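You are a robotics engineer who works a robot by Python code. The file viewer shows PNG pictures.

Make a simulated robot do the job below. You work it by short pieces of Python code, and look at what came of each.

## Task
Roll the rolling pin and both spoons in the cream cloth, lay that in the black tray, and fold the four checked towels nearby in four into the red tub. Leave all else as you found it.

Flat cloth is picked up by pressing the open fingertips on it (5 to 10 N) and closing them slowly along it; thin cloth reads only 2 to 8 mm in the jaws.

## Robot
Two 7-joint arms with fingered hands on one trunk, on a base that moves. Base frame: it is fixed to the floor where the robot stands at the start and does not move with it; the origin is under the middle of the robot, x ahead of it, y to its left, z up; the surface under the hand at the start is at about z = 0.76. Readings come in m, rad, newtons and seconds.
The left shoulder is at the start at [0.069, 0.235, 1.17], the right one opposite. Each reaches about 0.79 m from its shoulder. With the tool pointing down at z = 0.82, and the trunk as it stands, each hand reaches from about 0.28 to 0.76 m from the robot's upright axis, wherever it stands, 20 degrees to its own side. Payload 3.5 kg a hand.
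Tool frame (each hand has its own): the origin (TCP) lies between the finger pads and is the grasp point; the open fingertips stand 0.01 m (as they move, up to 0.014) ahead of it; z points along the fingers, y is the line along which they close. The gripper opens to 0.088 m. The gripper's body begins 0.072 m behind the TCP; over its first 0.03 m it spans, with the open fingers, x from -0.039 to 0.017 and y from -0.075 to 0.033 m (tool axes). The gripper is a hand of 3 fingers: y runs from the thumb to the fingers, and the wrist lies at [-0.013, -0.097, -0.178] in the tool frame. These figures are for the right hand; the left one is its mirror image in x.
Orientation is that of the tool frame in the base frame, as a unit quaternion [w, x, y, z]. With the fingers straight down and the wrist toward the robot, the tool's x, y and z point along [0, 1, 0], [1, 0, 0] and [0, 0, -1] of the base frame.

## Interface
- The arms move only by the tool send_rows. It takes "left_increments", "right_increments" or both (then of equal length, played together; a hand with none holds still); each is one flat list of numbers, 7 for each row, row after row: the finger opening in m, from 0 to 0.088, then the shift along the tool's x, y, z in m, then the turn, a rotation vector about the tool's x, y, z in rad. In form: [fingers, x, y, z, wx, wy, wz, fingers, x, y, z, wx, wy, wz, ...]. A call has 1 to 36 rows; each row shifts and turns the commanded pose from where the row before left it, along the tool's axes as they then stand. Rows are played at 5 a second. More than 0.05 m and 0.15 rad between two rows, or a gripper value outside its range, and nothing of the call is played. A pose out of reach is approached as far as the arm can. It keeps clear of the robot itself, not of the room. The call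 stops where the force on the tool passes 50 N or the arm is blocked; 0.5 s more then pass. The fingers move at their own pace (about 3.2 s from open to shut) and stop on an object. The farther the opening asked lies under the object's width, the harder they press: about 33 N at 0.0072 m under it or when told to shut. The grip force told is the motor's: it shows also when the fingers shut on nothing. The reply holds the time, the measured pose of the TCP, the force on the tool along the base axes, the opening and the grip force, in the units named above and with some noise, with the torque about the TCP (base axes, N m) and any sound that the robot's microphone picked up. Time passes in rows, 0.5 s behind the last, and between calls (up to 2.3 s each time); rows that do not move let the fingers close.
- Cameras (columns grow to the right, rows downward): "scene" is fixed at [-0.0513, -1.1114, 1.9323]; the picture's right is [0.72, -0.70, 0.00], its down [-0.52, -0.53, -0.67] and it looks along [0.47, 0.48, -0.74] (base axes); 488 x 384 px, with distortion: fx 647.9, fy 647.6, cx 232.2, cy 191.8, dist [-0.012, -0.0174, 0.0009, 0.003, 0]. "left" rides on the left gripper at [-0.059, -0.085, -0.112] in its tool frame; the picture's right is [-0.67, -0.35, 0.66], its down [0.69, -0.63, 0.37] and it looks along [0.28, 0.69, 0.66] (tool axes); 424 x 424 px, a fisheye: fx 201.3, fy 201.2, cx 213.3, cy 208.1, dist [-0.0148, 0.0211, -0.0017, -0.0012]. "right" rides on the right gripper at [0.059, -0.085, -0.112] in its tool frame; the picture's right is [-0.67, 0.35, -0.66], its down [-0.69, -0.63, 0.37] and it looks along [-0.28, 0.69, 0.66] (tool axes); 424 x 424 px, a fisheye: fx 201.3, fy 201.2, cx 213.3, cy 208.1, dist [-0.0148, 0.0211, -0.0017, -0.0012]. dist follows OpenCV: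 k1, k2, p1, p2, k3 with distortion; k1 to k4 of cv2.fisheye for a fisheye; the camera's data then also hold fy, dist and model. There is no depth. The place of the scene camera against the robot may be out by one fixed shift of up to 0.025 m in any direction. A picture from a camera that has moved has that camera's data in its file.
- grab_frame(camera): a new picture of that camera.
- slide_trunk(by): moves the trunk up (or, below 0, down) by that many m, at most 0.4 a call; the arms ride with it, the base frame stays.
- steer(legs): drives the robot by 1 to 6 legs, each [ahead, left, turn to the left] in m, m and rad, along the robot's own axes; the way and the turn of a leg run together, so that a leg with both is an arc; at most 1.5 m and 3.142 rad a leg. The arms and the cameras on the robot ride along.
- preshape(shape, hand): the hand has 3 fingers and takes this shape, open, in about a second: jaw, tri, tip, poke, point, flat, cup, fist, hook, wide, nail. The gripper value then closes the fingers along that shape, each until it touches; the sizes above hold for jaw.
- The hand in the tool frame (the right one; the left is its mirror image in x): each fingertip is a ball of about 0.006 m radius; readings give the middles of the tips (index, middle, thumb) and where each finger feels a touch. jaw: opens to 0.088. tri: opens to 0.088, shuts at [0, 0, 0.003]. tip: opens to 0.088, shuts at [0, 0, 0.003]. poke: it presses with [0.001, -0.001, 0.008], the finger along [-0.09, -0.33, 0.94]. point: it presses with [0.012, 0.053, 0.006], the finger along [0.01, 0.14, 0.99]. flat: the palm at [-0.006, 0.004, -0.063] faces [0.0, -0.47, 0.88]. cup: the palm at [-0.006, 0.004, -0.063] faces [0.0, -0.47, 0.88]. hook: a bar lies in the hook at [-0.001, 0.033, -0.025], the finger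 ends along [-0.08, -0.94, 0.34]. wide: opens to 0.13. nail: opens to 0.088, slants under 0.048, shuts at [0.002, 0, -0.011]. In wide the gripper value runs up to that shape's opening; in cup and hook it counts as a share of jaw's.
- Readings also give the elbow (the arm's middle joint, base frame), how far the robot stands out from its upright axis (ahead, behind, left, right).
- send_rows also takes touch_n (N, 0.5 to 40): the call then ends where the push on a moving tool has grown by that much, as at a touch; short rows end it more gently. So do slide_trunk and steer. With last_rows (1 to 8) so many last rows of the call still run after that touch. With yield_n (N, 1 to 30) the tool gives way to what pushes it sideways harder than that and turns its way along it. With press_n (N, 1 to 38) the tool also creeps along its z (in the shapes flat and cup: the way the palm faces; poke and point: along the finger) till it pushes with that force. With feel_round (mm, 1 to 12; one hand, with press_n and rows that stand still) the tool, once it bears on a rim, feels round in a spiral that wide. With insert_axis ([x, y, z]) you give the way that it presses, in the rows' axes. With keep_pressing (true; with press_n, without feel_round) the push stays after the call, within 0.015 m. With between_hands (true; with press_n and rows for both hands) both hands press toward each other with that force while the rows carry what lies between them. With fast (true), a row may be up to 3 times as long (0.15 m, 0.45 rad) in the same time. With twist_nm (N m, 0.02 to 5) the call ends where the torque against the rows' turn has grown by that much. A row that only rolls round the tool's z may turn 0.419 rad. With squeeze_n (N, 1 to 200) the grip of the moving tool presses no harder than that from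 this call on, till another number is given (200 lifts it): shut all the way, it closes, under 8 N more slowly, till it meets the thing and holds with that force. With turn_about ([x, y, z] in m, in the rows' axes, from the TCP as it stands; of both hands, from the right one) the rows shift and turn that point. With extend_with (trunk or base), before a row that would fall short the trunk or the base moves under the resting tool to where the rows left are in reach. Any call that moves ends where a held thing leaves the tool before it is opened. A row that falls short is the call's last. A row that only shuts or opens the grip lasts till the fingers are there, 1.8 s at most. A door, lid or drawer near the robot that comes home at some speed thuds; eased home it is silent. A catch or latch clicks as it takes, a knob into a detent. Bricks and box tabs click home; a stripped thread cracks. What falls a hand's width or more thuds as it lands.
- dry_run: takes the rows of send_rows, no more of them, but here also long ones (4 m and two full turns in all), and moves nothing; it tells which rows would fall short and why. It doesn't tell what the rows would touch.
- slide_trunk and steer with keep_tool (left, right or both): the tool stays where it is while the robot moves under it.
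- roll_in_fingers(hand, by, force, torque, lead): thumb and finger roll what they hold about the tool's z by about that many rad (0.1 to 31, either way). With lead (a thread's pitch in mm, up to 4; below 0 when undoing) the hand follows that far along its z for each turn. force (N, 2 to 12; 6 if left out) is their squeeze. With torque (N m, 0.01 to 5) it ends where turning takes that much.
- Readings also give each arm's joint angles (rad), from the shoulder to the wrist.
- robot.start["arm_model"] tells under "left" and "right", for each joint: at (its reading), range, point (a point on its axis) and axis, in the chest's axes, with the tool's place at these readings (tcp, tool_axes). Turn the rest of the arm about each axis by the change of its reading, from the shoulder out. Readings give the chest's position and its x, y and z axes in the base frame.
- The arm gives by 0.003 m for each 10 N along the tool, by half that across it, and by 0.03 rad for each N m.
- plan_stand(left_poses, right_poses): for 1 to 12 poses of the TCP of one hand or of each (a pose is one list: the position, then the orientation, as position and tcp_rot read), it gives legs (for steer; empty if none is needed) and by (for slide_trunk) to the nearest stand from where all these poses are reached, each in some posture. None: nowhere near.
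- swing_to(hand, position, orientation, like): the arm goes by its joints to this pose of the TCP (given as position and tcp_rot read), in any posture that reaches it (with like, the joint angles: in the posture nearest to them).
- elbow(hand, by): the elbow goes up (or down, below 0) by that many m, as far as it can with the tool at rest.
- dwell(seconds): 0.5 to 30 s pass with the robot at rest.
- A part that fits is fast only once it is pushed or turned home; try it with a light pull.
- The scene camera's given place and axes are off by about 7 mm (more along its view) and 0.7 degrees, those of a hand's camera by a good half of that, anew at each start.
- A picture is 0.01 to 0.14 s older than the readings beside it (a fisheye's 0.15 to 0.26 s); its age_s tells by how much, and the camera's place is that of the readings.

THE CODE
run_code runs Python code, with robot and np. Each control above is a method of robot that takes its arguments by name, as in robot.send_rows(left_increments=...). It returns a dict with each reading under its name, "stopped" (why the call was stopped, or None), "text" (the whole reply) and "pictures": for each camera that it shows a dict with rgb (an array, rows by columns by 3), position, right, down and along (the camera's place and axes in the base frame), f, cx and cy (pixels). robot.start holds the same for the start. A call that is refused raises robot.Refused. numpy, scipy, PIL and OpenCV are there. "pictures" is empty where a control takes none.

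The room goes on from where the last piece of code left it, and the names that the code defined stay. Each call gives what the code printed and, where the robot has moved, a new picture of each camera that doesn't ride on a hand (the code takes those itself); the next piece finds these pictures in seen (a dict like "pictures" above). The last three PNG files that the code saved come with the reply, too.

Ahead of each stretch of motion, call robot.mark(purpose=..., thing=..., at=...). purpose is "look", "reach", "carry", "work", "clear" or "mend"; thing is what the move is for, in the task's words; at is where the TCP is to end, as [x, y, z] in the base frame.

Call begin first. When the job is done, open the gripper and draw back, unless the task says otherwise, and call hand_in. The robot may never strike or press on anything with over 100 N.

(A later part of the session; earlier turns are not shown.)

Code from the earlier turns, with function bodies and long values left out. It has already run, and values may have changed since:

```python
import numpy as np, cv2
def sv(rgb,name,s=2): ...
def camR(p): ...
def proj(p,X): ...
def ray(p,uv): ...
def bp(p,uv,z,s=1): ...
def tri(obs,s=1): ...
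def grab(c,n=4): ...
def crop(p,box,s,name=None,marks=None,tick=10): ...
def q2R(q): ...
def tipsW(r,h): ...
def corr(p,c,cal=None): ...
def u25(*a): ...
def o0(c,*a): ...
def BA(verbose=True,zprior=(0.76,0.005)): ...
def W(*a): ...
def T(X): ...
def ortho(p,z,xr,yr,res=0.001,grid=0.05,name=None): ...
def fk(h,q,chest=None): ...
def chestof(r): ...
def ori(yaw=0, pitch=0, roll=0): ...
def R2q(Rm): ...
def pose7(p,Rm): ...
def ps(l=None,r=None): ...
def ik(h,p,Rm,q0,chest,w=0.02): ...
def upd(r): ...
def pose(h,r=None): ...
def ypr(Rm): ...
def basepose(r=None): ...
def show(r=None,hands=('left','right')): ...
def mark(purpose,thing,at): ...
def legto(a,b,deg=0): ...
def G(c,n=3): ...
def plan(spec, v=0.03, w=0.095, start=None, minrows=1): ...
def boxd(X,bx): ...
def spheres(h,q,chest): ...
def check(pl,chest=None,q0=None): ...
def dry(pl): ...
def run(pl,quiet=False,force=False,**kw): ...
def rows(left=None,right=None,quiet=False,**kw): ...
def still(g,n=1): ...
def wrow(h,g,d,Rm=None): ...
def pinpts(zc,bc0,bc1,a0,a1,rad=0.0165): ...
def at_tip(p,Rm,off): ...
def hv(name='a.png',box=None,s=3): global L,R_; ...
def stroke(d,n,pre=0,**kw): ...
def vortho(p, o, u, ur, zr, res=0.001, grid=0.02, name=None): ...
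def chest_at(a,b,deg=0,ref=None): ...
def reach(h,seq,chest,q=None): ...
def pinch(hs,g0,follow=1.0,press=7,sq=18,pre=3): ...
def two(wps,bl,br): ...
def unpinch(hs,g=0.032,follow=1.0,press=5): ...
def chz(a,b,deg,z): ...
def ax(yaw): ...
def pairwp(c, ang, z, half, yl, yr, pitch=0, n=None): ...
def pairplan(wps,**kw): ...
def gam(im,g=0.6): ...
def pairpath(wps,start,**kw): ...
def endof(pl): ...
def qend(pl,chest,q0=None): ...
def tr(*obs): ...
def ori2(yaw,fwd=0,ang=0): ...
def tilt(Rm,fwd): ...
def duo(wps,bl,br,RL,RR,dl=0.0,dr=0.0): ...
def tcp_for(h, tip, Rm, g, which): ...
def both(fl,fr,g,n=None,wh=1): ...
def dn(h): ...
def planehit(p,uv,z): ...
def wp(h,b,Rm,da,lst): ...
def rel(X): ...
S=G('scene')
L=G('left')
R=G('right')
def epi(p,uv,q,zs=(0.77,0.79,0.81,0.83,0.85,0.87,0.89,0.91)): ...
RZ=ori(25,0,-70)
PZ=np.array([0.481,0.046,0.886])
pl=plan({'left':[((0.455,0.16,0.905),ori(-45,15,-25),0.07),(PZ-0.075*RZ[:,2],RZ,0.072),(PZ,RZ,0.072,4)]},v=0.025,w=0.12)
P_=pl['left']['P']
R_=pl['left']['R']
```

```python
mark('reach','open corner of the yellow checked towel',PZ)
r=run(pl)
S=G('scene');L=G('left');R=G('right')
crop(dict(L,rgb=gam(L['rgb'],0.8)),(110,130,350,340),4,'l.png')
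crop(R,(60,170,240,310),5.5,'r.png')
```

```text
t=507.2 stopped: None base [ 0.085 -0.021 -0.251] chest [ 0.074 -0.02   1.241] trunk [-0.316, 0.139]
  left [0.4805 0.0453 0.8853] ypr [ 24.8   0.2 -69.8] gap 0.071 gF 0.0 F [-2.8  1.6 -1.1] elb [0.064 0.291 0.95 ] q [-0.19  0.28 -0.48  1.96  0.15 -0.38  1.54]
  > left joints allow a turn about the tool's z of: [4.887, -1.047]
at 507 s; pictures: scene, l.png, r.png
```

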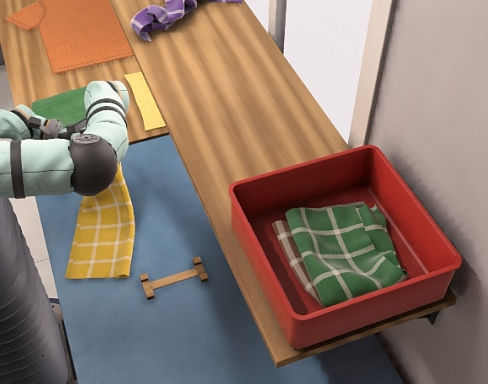

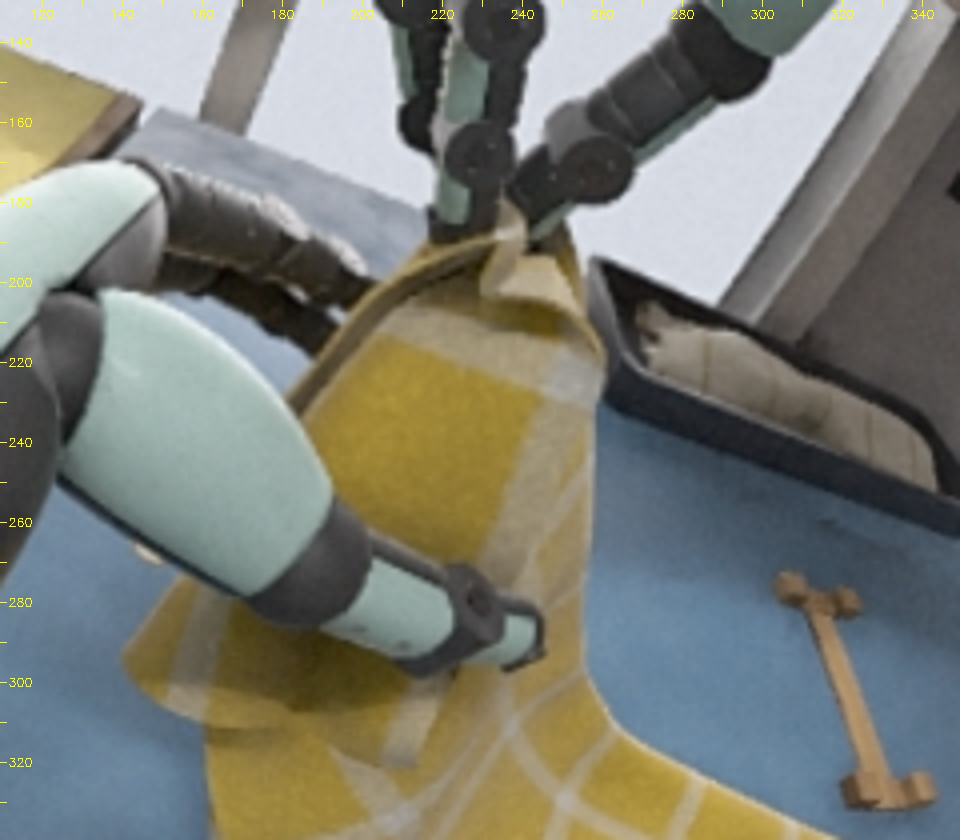

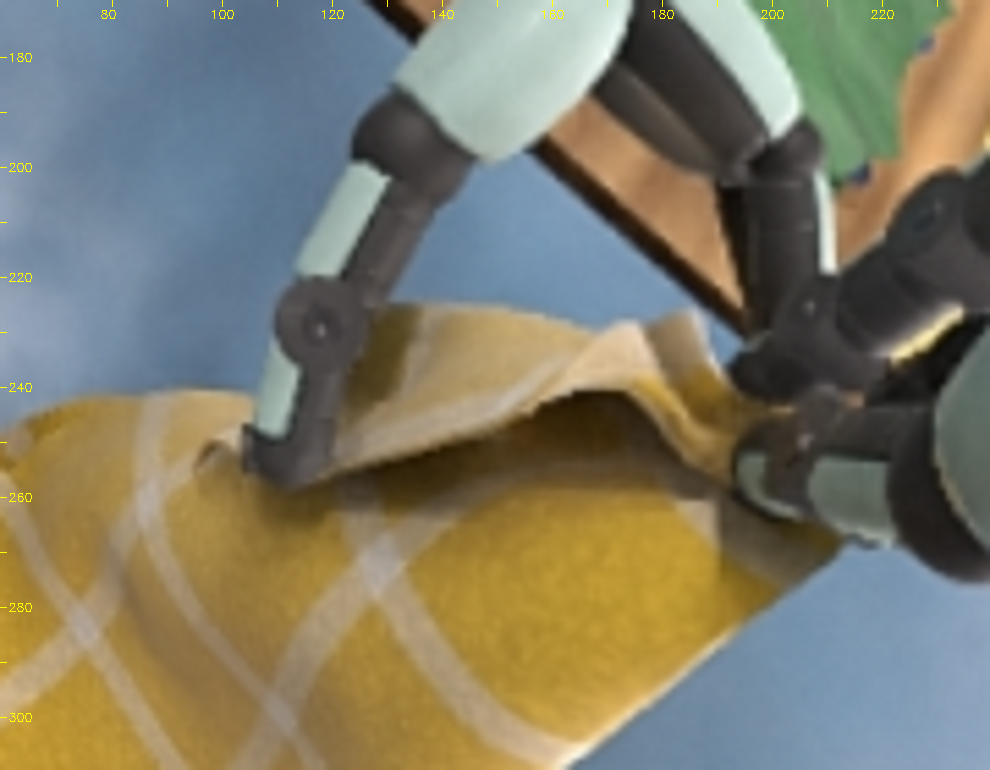

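```python
y=RZ[:,1]; z=RZ[:,2]
P1=PZ-0.008*y+[0,0,0.011]; P2=P1+0.011*z+[0,0,0.002]; P3=P2+0.006*y
print(P1,P2,P3)
pl=plan({'left':[(P1,RZ,0.088,3),(P2,RZ,0.088,2)]})
pl['left']['rows'][:,0]=0.088
r=run(pl,quiet=True)
L=G('left');R=G('right')
crop(dict(L,rgb=gam(L['rgb'],0.8)),(110,130,350,340),4,'l.png')
crop(R,(60,170,240,310),5.5,'r.png')
```

```text
[0.4737 0.0426 0.897 ] [0.4781 0.0333 0.8952] [0.4836 0.0358 0.8952]
at 509 s; pictures: scene, l.png, r.png
```

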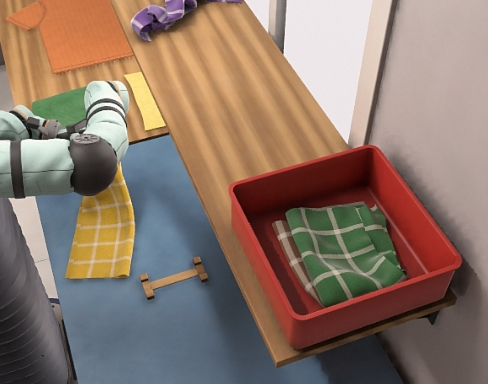

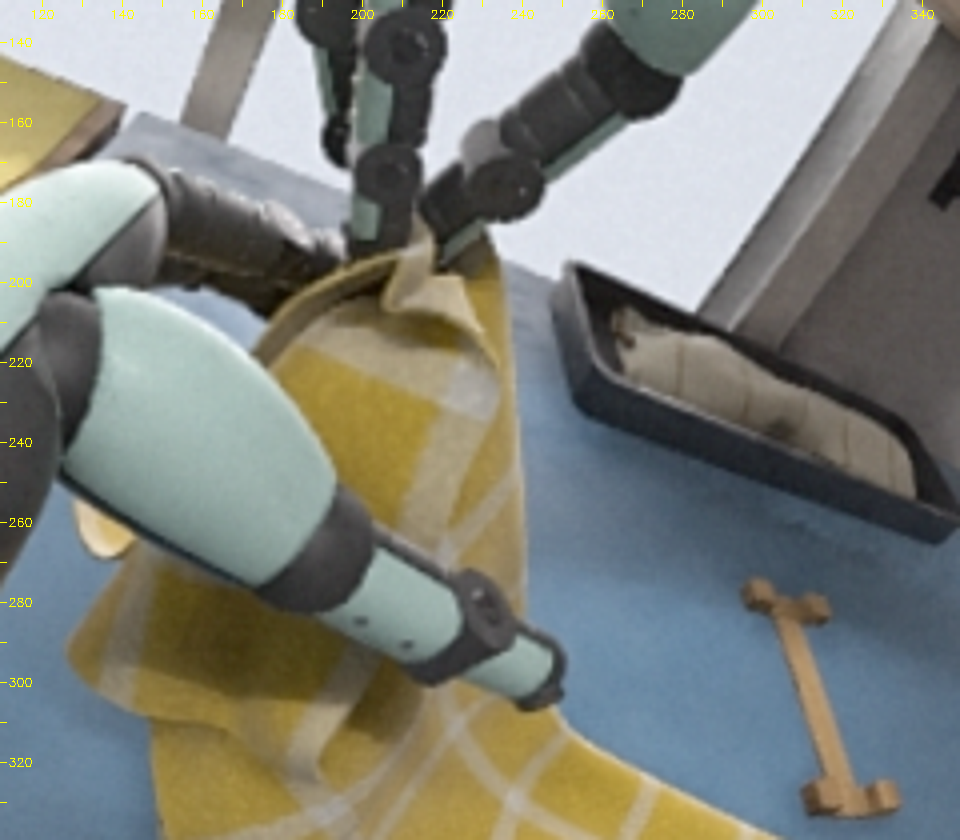

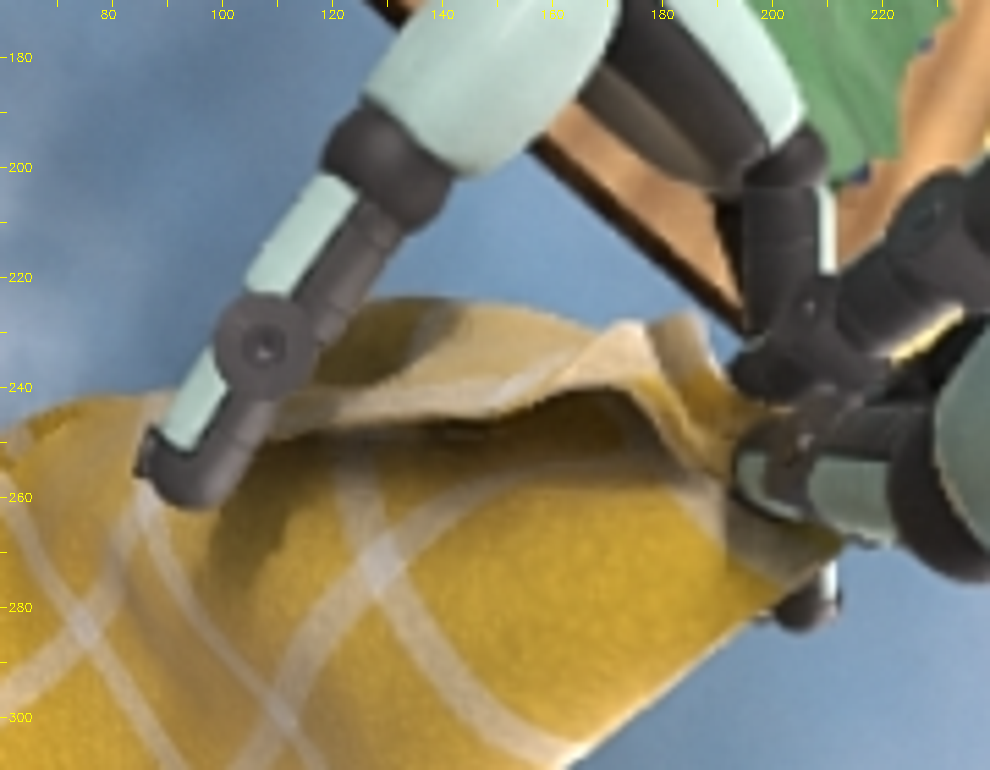

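```python
mark('work','yellow checked towel',(0.472,0.052,0.85))
pl=plan({'left':[(P3+[0,0,-0.004],RZ,0.014,11),((0.478,0.044,0.87),RZ,0.014,3),((0.472,0.052,0.85),RZ,0.014,3)]})
pl['left']['rows'][:,0]=0.014
r=run(pl)
L=G('left');R=G('right')
crop(dict(L,rgb=gam(L['rgb'],0.8)),(110,110,350,340),4,'l.png')
crop(R,(60,170,240,310),5.5,'r.png')
```

```text
t=514.0 stopped: None base [ 0.085 -0.021 -0.251] chest [ 0.074 -0.02   1.241] trunk [-0.316, 0.139]
  left [0.4721 0.0522 0.8499] ypr [ 25.3  -0.  -70.3] gap 0.0046 gF 0.1 F [-0.1  0.6  0.3] elb [0.055 0.29  0.951] q [-0.21  0.28 -0.48  1.85  0.12 -0.22  1.49]
  > left joints allow a turn about the tool's z of: [4.887, -1.396]
at 514 s; pictures: scene, l.png, r.png
```

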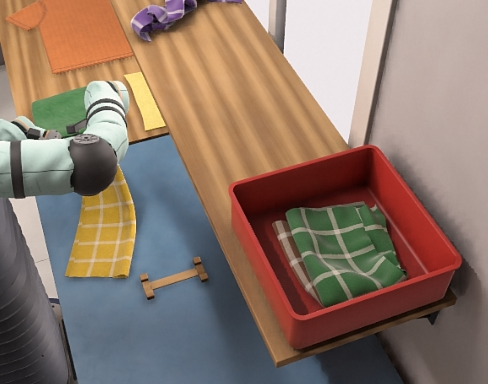

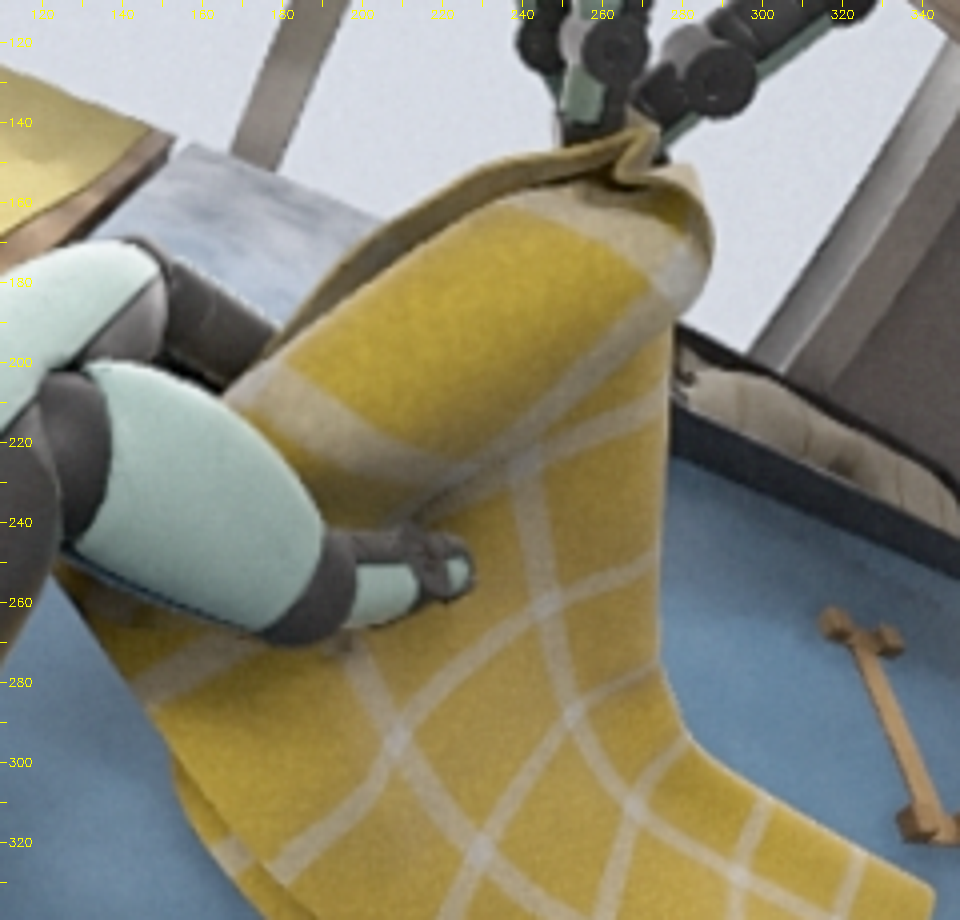

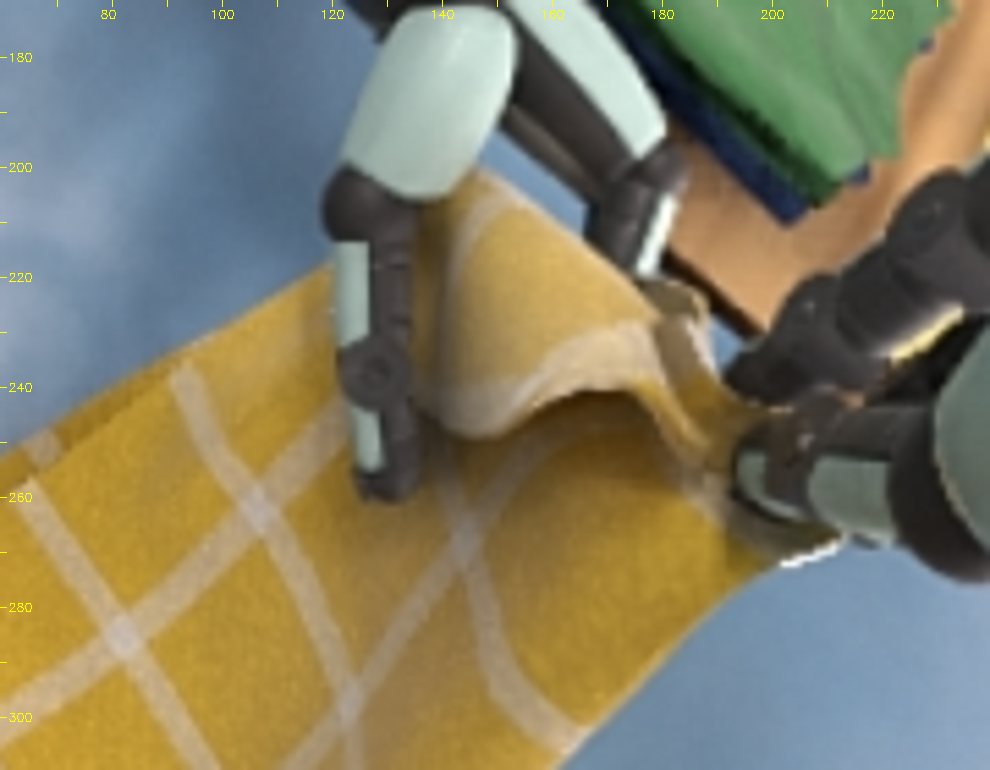

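```python
p,_=pose('left')
RP=tilt(ori(-80),35)
PP=np.array([0.395,0.075,0.895])
pl=plan({'left':[(p-0.004*y+[0,0,0.004],RZ,0.075,6),(p-0.065*z+[-0.005,0,0.01],RZ,0.075,3),((0.425,0.125,0.895),ori(-35,15,-20),0.06),(PP,RP,0.045)]},v=0.025,w=0.125)
pl['left']['rows'][:9,0]=0.075
check(pl); print(dry(pl))
P_=pl['left']['P']; R_=pl['left']['R']
for k in range(8,len(P_),2):
    print(k,np.round(P_[k],3),'fing',np.round(P_[k]+R_[k]@[0,0.04,0],3),'knuck',np.round(P_[k]+R_[k]@[0,0.055,-0.04],3),'cam',np.round(P_[k]+R_[k]@[-0.059,-0.085,-0.112],3))
```

```text
left rows 32 ikerr 0.0000 q [ 0.64  1.05 -1.42  2.4   0.12 -0.94  0.61] {}
every row is in reach
8 [0.461 0.065 0.862] fing [0.497 0.082 0.862] knuck [0.495 0.123 0.875] cam [0.348 0.107 0.955]
10 [0.442 0.106 0.881] fing [0.478 0.123 0.881] knuck [0.476 0.163 0.895] cam [0.329 0.147 0.975]
12 [0.437 0.113 0.886] fing [0.474 0.128 0.887] knuck [0.474 0.168 0.902] cam [0.326 0.155 0.981]
14 [0.434 0.118 0.889] fing [0.473 0.127 0.892] knuck [0.478 0.165 0.912] cam [0.328 0.163 0.989]
16 [0.432 0.121 0.892] fing [0.472 0.122 0.897] knuck [0.482 0.154 0.924] cam [0.331 0.169 0.995]
18 [0.43  0.123 0.894] fing [0.468 0.115 0.901] knuck [0.482 0.139 0.934] cam [0.331 0.173 0.998]
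20 [0.428 0.125 0.895] fing [0.463 0.108 0.904] knuck [0.477 0.123 0.942] cam [0.327 0.175 0.997]
22 [0.425 0.125 0.895] fing [0.456 0.102 0.905] knuck [0.467 0.11  0.946] cam [0.321 0.177 0.994]
24 [0.419 0.119 0.895] fing [0.445 0.091 0.905] knuck [0.452 0.091 0.947] cam [0.311 0.171 0.989]
26 [0.412 0.108 0.895] fing [0.432 0.075 0.903] knuck [0.432 0.067 0.945] cam [0.297 0.161 0.98 ]
28 [0.404 0.094 0.895] fing [0.418 0.057 0.902] knuck [0.409 0.045 0.941] cam [0.284 0.153 0.967]
30 [0.398 0.082 0.895] fing [0.407 0.043 0.9  ] knuck [0.39  0.029 0.936] cam [0.275 0.15  0.953]
32 [0.395 0.075 0.895] fing [0.401 0.036 0.899] knuck [0.38  0.021 0.933] cam [0.271 0.148 0.945]
at 514 s; pictures: scene
```

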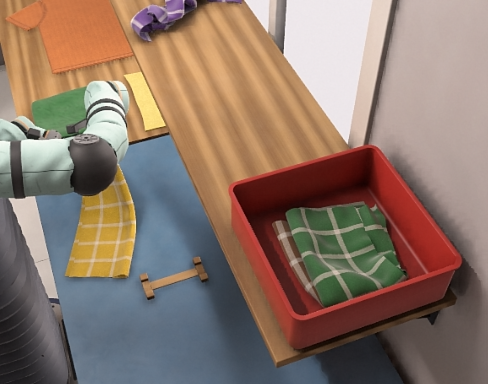

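```python
mark('mend','open corner of the yellow checked towel',PP)
pl=plan({'left':[(p-0.004*y+[0,0,0.004],RZ,0.075,6),(p-0.068*z+[-0.008,0,0.01],RZ,0.075,3)]},v=0.025,w=0.125)
pl['left']['rows'][:,0]=0.075
r=run(pl)
L=G('left');R=G('right')
crop(dict(L,rgb=gam(L['rgb'],0.8)),(150,110,370,330),4.4,'l.png')
crop(R,(60,170,240,310),5.5,'r.png')
```

```text
t=516.4 stopped: None base [ 0.085 -0.021 -0.251] chest [ 0.073 -0.02   1.241] trunk [-0.316, 0.139]
  left [0.4374 0.1102 0.8838] ypr [ 24.8   0.1 -69.7] gap 0.077 gF 0.1 F [ 1.4  0.3 -1.6] elb [0.022 0.35  0.982] q [-0.33  0.49 -0.42  2.07  0.22 -0.25  1.53]
  > left joints allow a turn about the tool's z of: [4.887, -1.571]
at 516 s; pictures: scene, l.png, r.png
```

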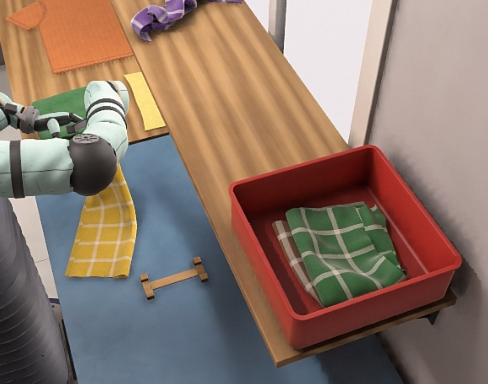

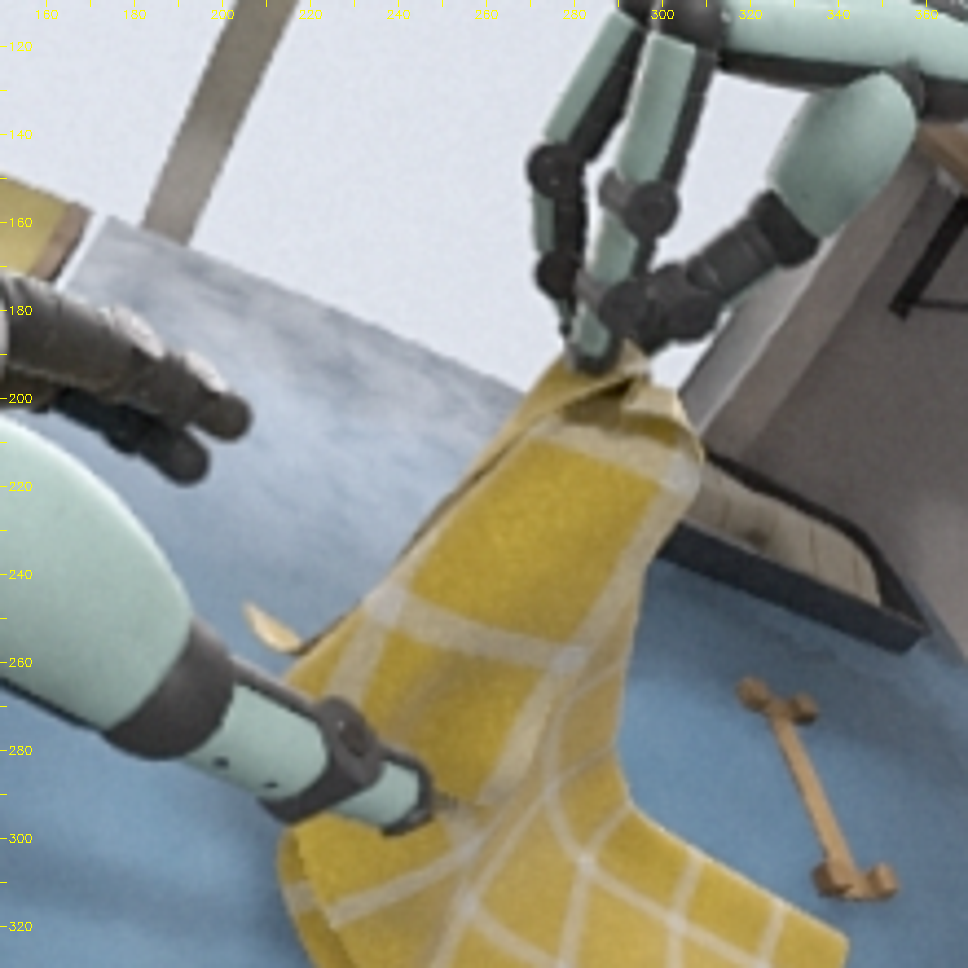

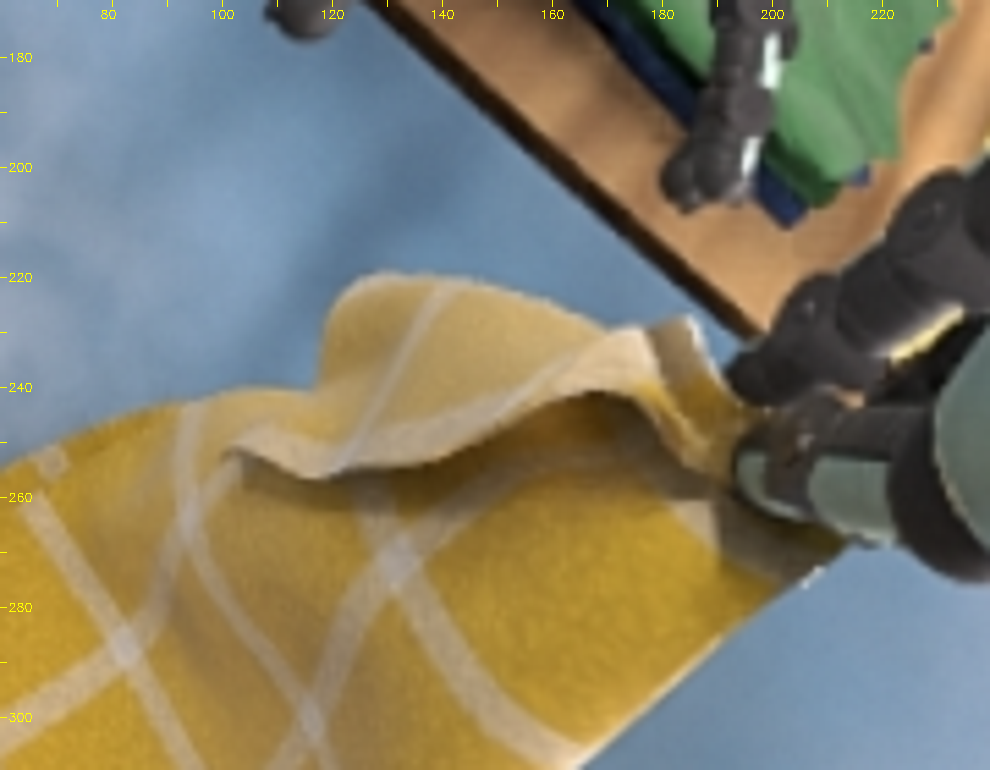

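```python
for nm,a_,b_ in [('edge x s2',(152,244),(304,217)),('edge x s1',(122,254),(279,260)),('D',(102,251),(259,293)),('fold x s1',(140,222),(237,248)),('top: s2 x 5th',(116,298),(283,305)),('top: s1 x 5th',(94,265),(256,315)),('5th edge',(94,244),(226,318)),('s2x6th',(131,273),(275,288))]:
    print(nm,end=' '); tr((R,a_),(L,b_))
crop(dict(L,rgb=gam(L['rgb'],1.0)),(195,185,325,335),6.5,'l.png')
```

```text
edge x s2 [0.4603 0.0384 0.9243] [array([ 3.3, -0.5]), array([1. , 2.3])]
edge x s1 [0.4531 0.0351 0.8758] [array([ 1.4, -0.1]), array([0.6, 1.1])]
D [0.4387 0.0361 0.8371] [array([0.6, 0. ]), array([0.3, 0.5])]
fold x s1 [0.4526 0.0779 0.87  ] [array([ 5. , -0.8]), array([2.2, 5. ])]
top: s2 x 5th [ 0.4603 -0.0028  0.825 ] [array([-18.9,  -3.3]), array([ -5.2, -14.8])]
top: s1 x 5th [0.4367 0.0221 0.8046] [array([-4.7, -0.5]), array([-2., -4.])]
5th edge [0.4275 0.0502 0.7892] [array([1., 0.]), array([0.5, 1. ])]
s2x6th [0.4598 0.0249 0.8475] [array([-15.7,  -1.5]), array([ -4.4, -13. ])]
at 516 s; pictures: l.png
```

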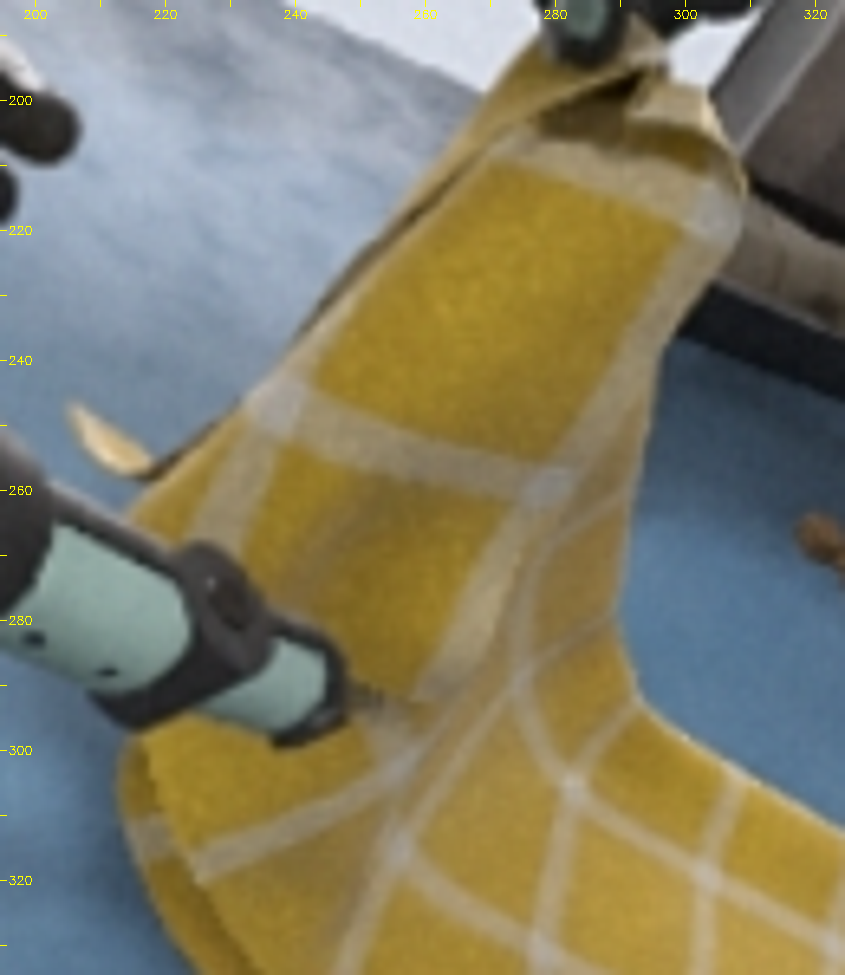

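```python
mark('mend','yellow checked towel',(0.49,0.045,0.945))
pl=plan({'right':[((0.49,0.045,0.945),ori(0,0,10),0)]},v=0.025,w=0.125)
check(pl)
r=run(pl)
S=G('scene');L=G('left');R=G('right')
crop(dict(L,rgb=gam(L['rgb'],0.8)),(150,110,370,330),4.4,'l.png')
crop(R,(80,180,280,380),5,'r.png')
crop(S,(40,105,175,300),5,'s.png')
```

```text
right rows 15 ikerr 0.0000 q [ 1.18  0.38 -1.35  1.88  1.06 -1.82  2.36] {'shelf': (0.04, 'wrist', 0)}
t=519.7 stopped: None base [ 0.085 -0.021 -0.251] chest [ 0.073 -0.02   1.24 ] trunk [-0.316, 0.139]
  right [0.4898 0.0453 0.9453] ypr [0.1 0.2 9.6] gap 0.0 gF 20.0 F [1.5 1.6 1.3] elb [ 0.42  -0.28   1.168] q [ 1.32  0.39 -1.47  1.89  1.11 -1.74  2.45]
  > right joints allow a turn about the tool's z of: [0.524, -3.142]
at 520 s; pictures: scene, l.png, r.png, s.png
```

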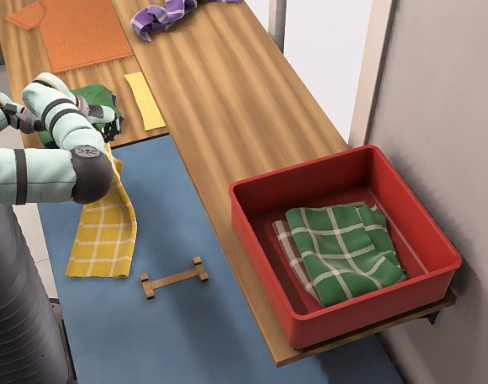

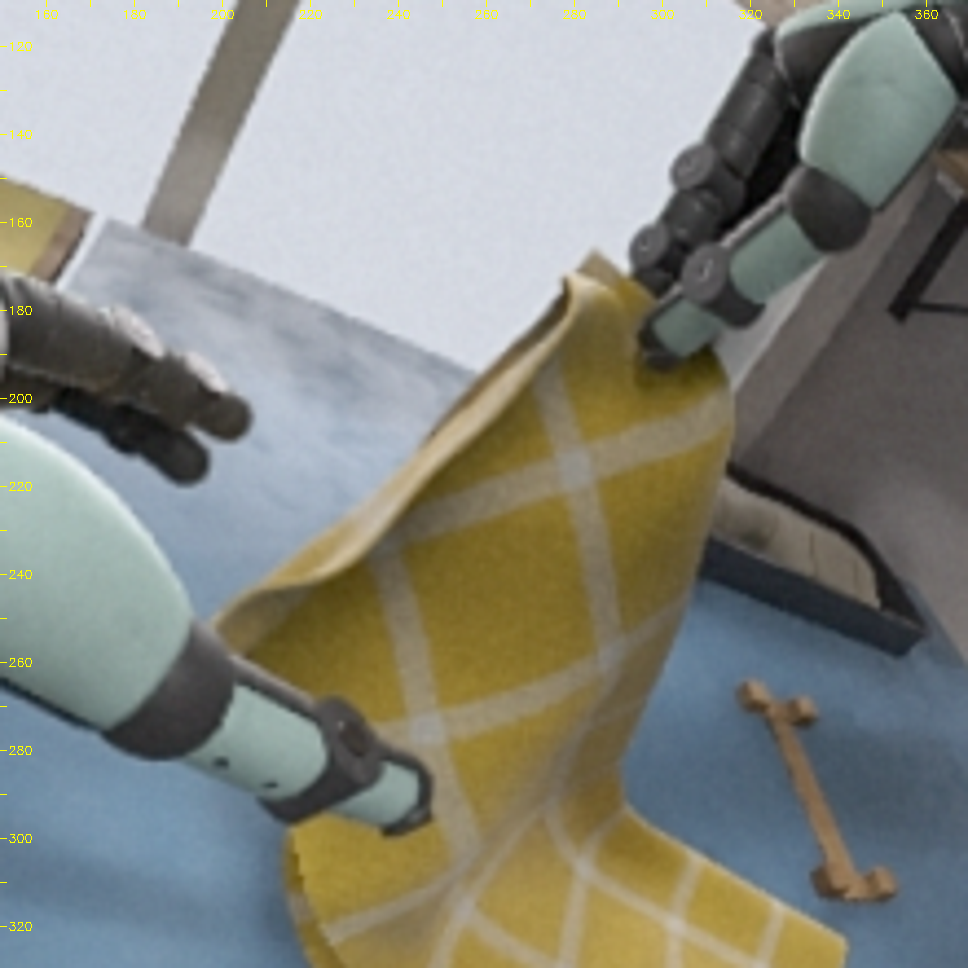

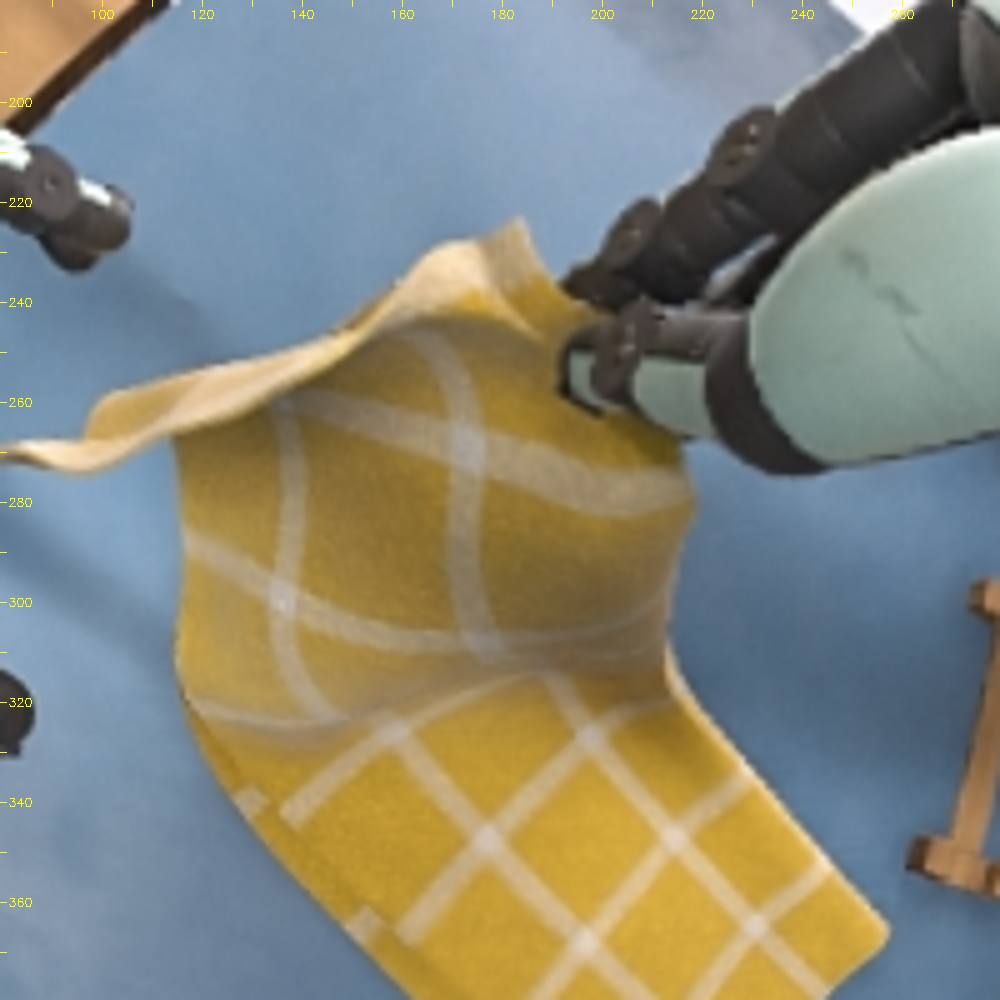

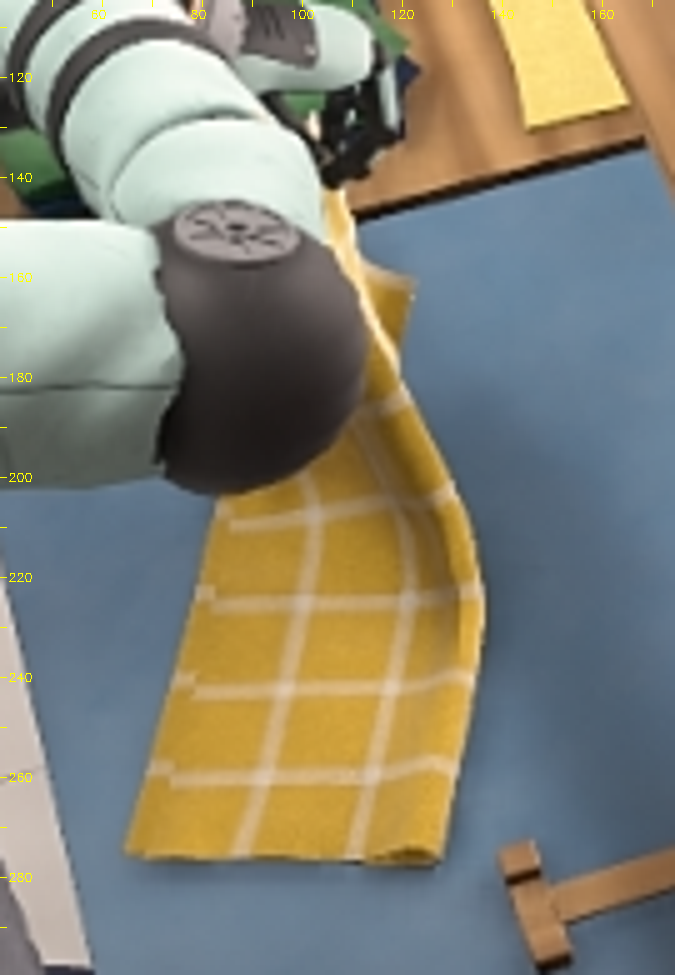

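```python
crop(R,(40,200,200,330),6,'r.png')
crop(S,(95,125,140,195),14,'s.png')
for z_ in (0.80,0.82,0.84,0.86,0.88): 
    X=planehit(S,(122.3,161),z_); print(X,np.round(np.linalg.norm(X-[0.487,0.07,0.955]),3),np.round(proj(L,W(X))),np.round(proj(R,W(X))))
for nm,a_,b_ in [('s1x7',(138,260),(238,233)),('s2x7',(173,269),(280,215)),('s1x6',(136,299),(247,275)),('s2x6',(176,308),(288,259)),('crease corner',(183,224),(285,167)),('endedge',(173,230),(280,174)),('end s1',(118,262),(236,228))]:
    print(nm,end=' '); tr((R,a_),(L,b_))
```

```text
[0.526 0.099 0.8  ] 0.162 [198. 243.] [131. 239.]
[0.524 0.079 0.82 ] 0.14 [217. 239.] [145. 244.]
[0.522 0.059 0.84 ] 0.121 [238. 235.] [161. 250.]
[0.52  0.039 0.86 ] 0.105 [259. 230.] [180. 256.]
[0.517 0.018 0.88 ] 0.096 [281. 225.] [202. 264.]
s1x7 [0.482  0.0765 0.87  ] [array([-0.3, -0.6]), array([0.4, 0.4])]
s2x7 [0.4796 0.0501 0.9091] [array([-0.4, -0.9]), array([0.6, 0.5])]
s1x6 [0.4525 0.0542 0.845 ] [array([-0.1, -0.2]), array([0.2, 0.1])]
s2x6 [0.4604 0.0211 0.8761] [array([-0.2, -0.4]), array([0.3, 0.2])]
crease corner [0.4926 0.0682 0.9507] [array([-0.2, -0.4]), array([0.2, 0.2])]
endedge [0.4884 0.0708 0.9434] [array([-0.1, -0.3]), array([0.1, 0.1])]
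end s1 [0.462  0.09   0.8884] [array([-0.1, -0.2]), array([0.2, 0.2])]
at 520 s; pictures: r.png, s.png
```

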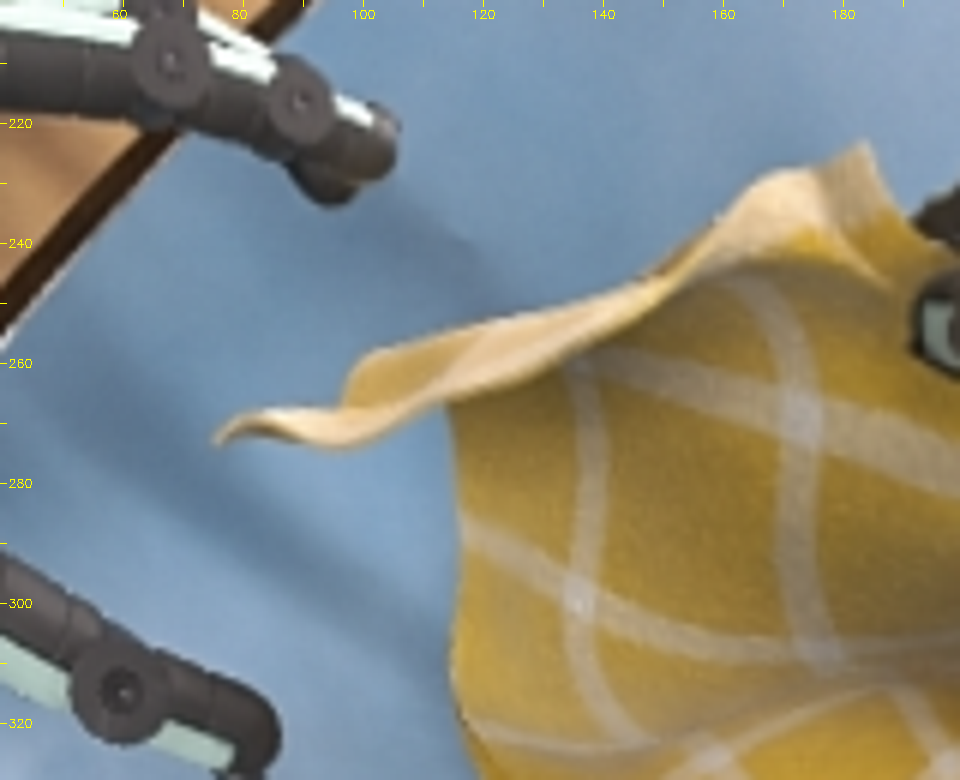

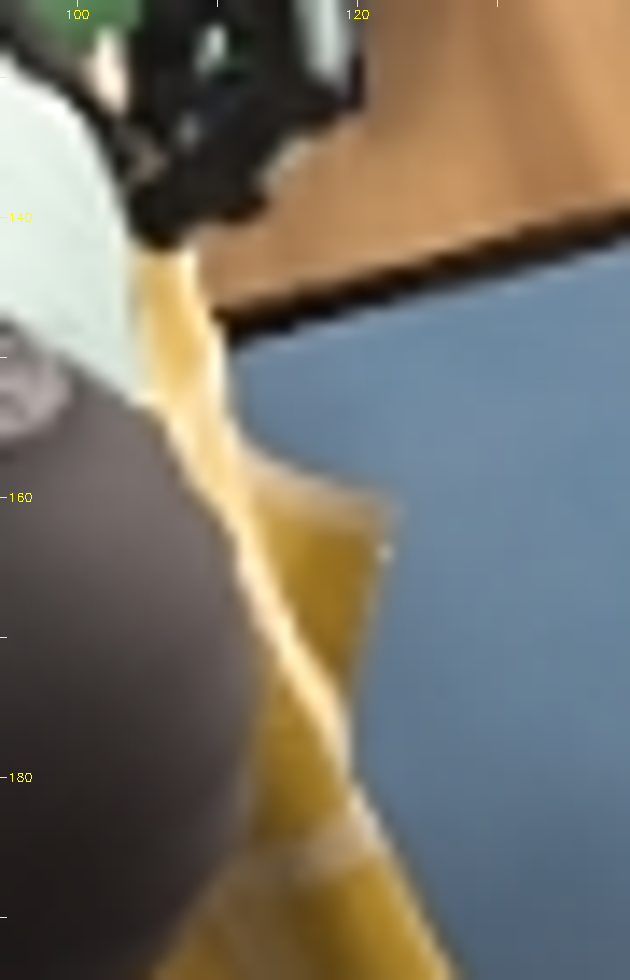

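```python
RZ=ori(-20,0,-62); y=RZ[:,1]; z=RZ[:,2]; x=RZ[:,0]
PZ=np.array([0.481,0.062,0.872])
pl=plan({'left':[((0.488,0.105,0.897),ori(-3,0,-65),0.088),(PZ,RZ,0.088,4)]},v=0.02,w=0.11)
pl['left']['rows'][:,0]=0.088
check(pl)
mark('reach','open corner of the yellow checked towel',PZ)
r=run(pl)
S=G('scene');L=G('left');R=G('right')
crop(dict(L,rgb=gam(L['rgb'],0.8)),(130,130,330,340),4.4,'l.png')
crop(R,(60,180,240,340),5.5,'r.png')
crop(S,(90,115,150,195),11,'s.png')
```

```text
left rows 9 ikerr 0.0000 q [ 0.8   0.98 -1.46  1.67  0.22  0.31  1.83] {}
t=522.2 stopped: None base [ 0.085 -0.021 -0.251] chest [ 0.075 -0.02   1.241] trunk [-0.316, 0.139]
  left [0.4809 0.0632 0.8714] ypr [-19.9  -0.  -62. ] gap 0.0818 gF 0.1 F [-0.1  1.2 -0.2] elb [0.305 0.429 1.122] q [ 0.81  0.99 -1.49  1.68  0.31  0.32  1.74]
  > left joints allow a turn about the tool's z of: [1.92, -1.222]
at 522 s; pictures: scene, l.png, r.png, s.png
```

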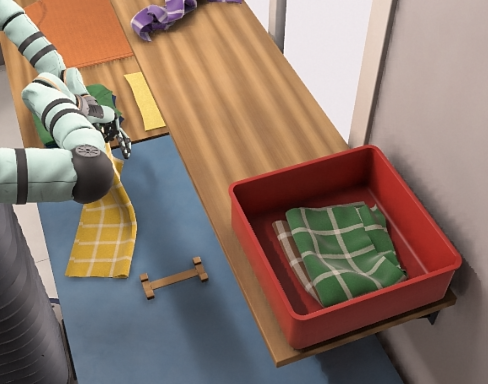

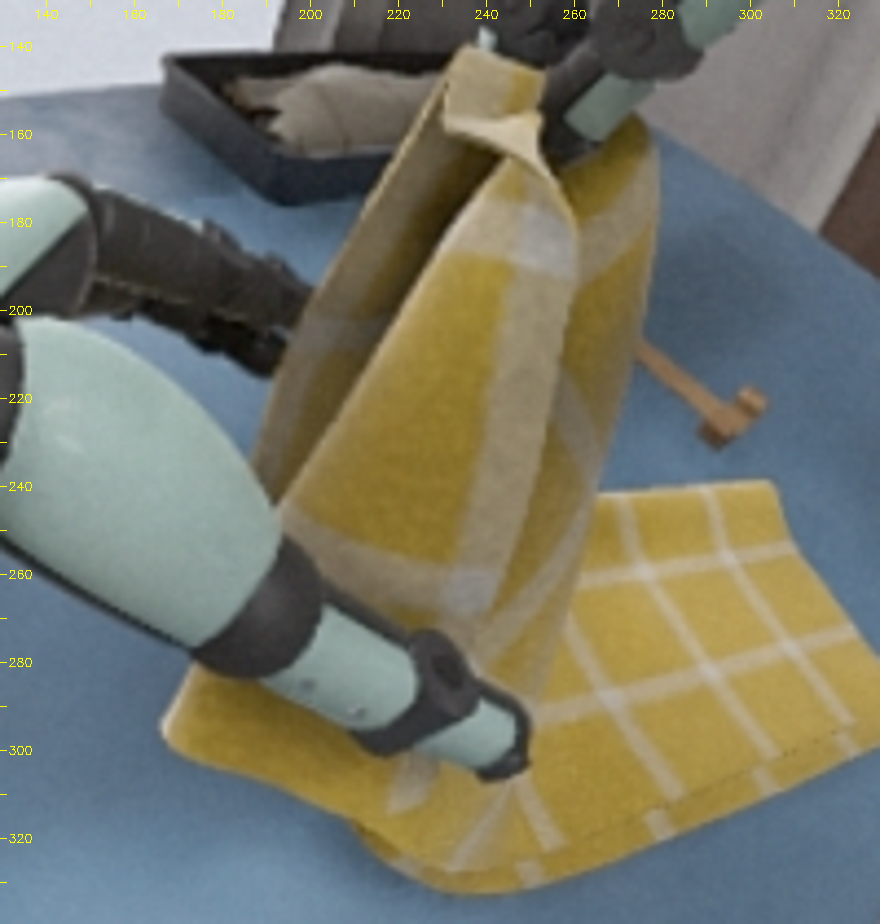

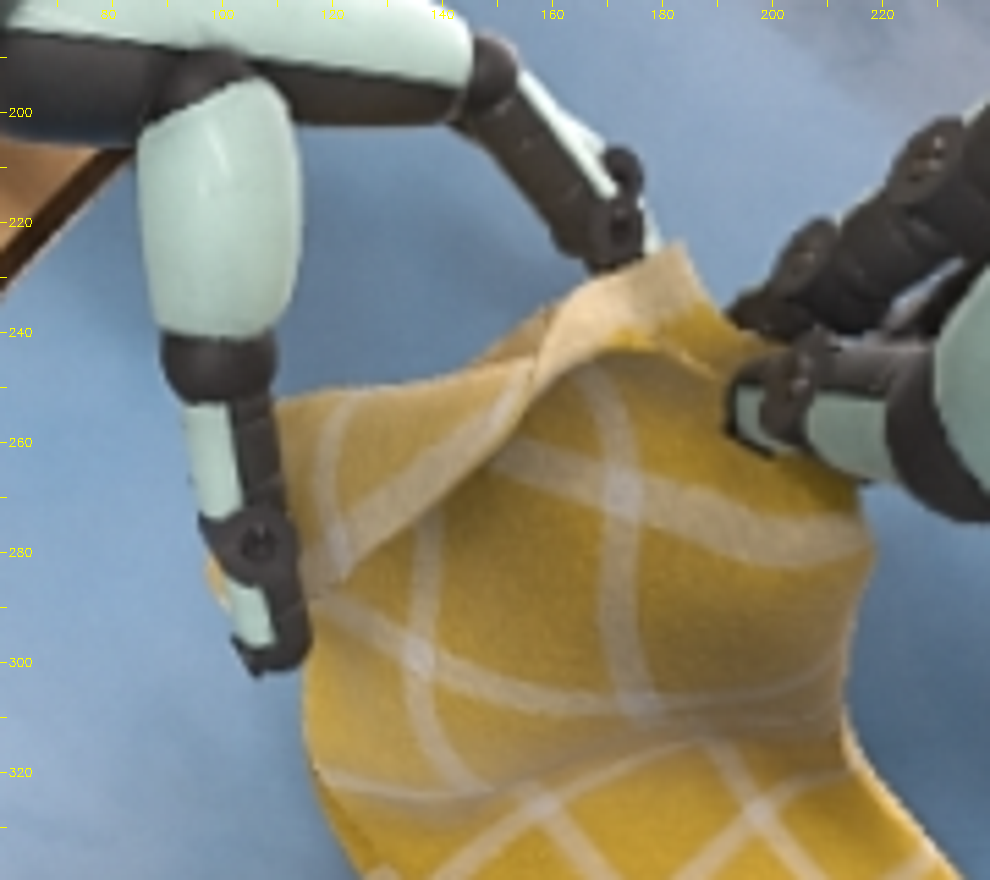

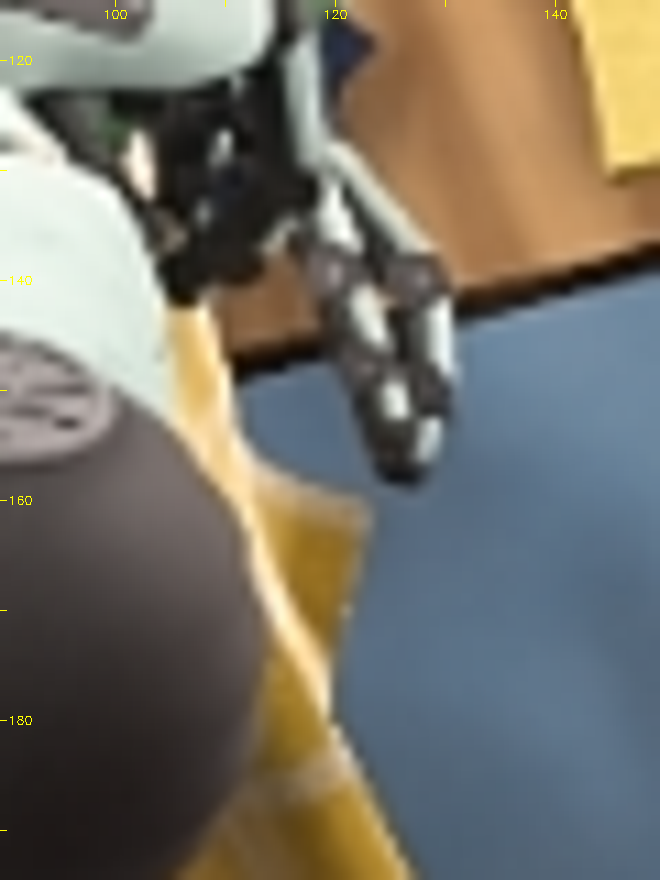

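```python
tr((R,(122,281)),(L,(235,265))); tr((R,(98,283)),(L,(217,314)))
P1=PZ-0.014*y-0.014*x+0.004*z; print(P1)
pl=plan({'left':[(P1,RZ,0.088,3)]})
pl['left']['rows'][:,0]=0.088
r=run(pl,quiet=True)
S=G('scene');L=G('left');R=G('right')
crop(dict(L,rgb=gam(L['rgb'],0.8)),(130,130,330,340),4.4,'l.png')
crop(R,(60,180,240,340),5.5,'r.png')
crop(S,(90,115,150,195),11,'s.png')
```

```text
[0.4496 0.0778 0.8893] [array([-0.2,  0.4]), array([-0.5, -0.5])]
[0.4371 0.0948 0.8627] [array([-1.4,  2. ]), array([-2.2, -2.9])]
[0.4644 0.0573 0.8825]
at 526 s; pictures: scene, l.png, r.png, s.png
```

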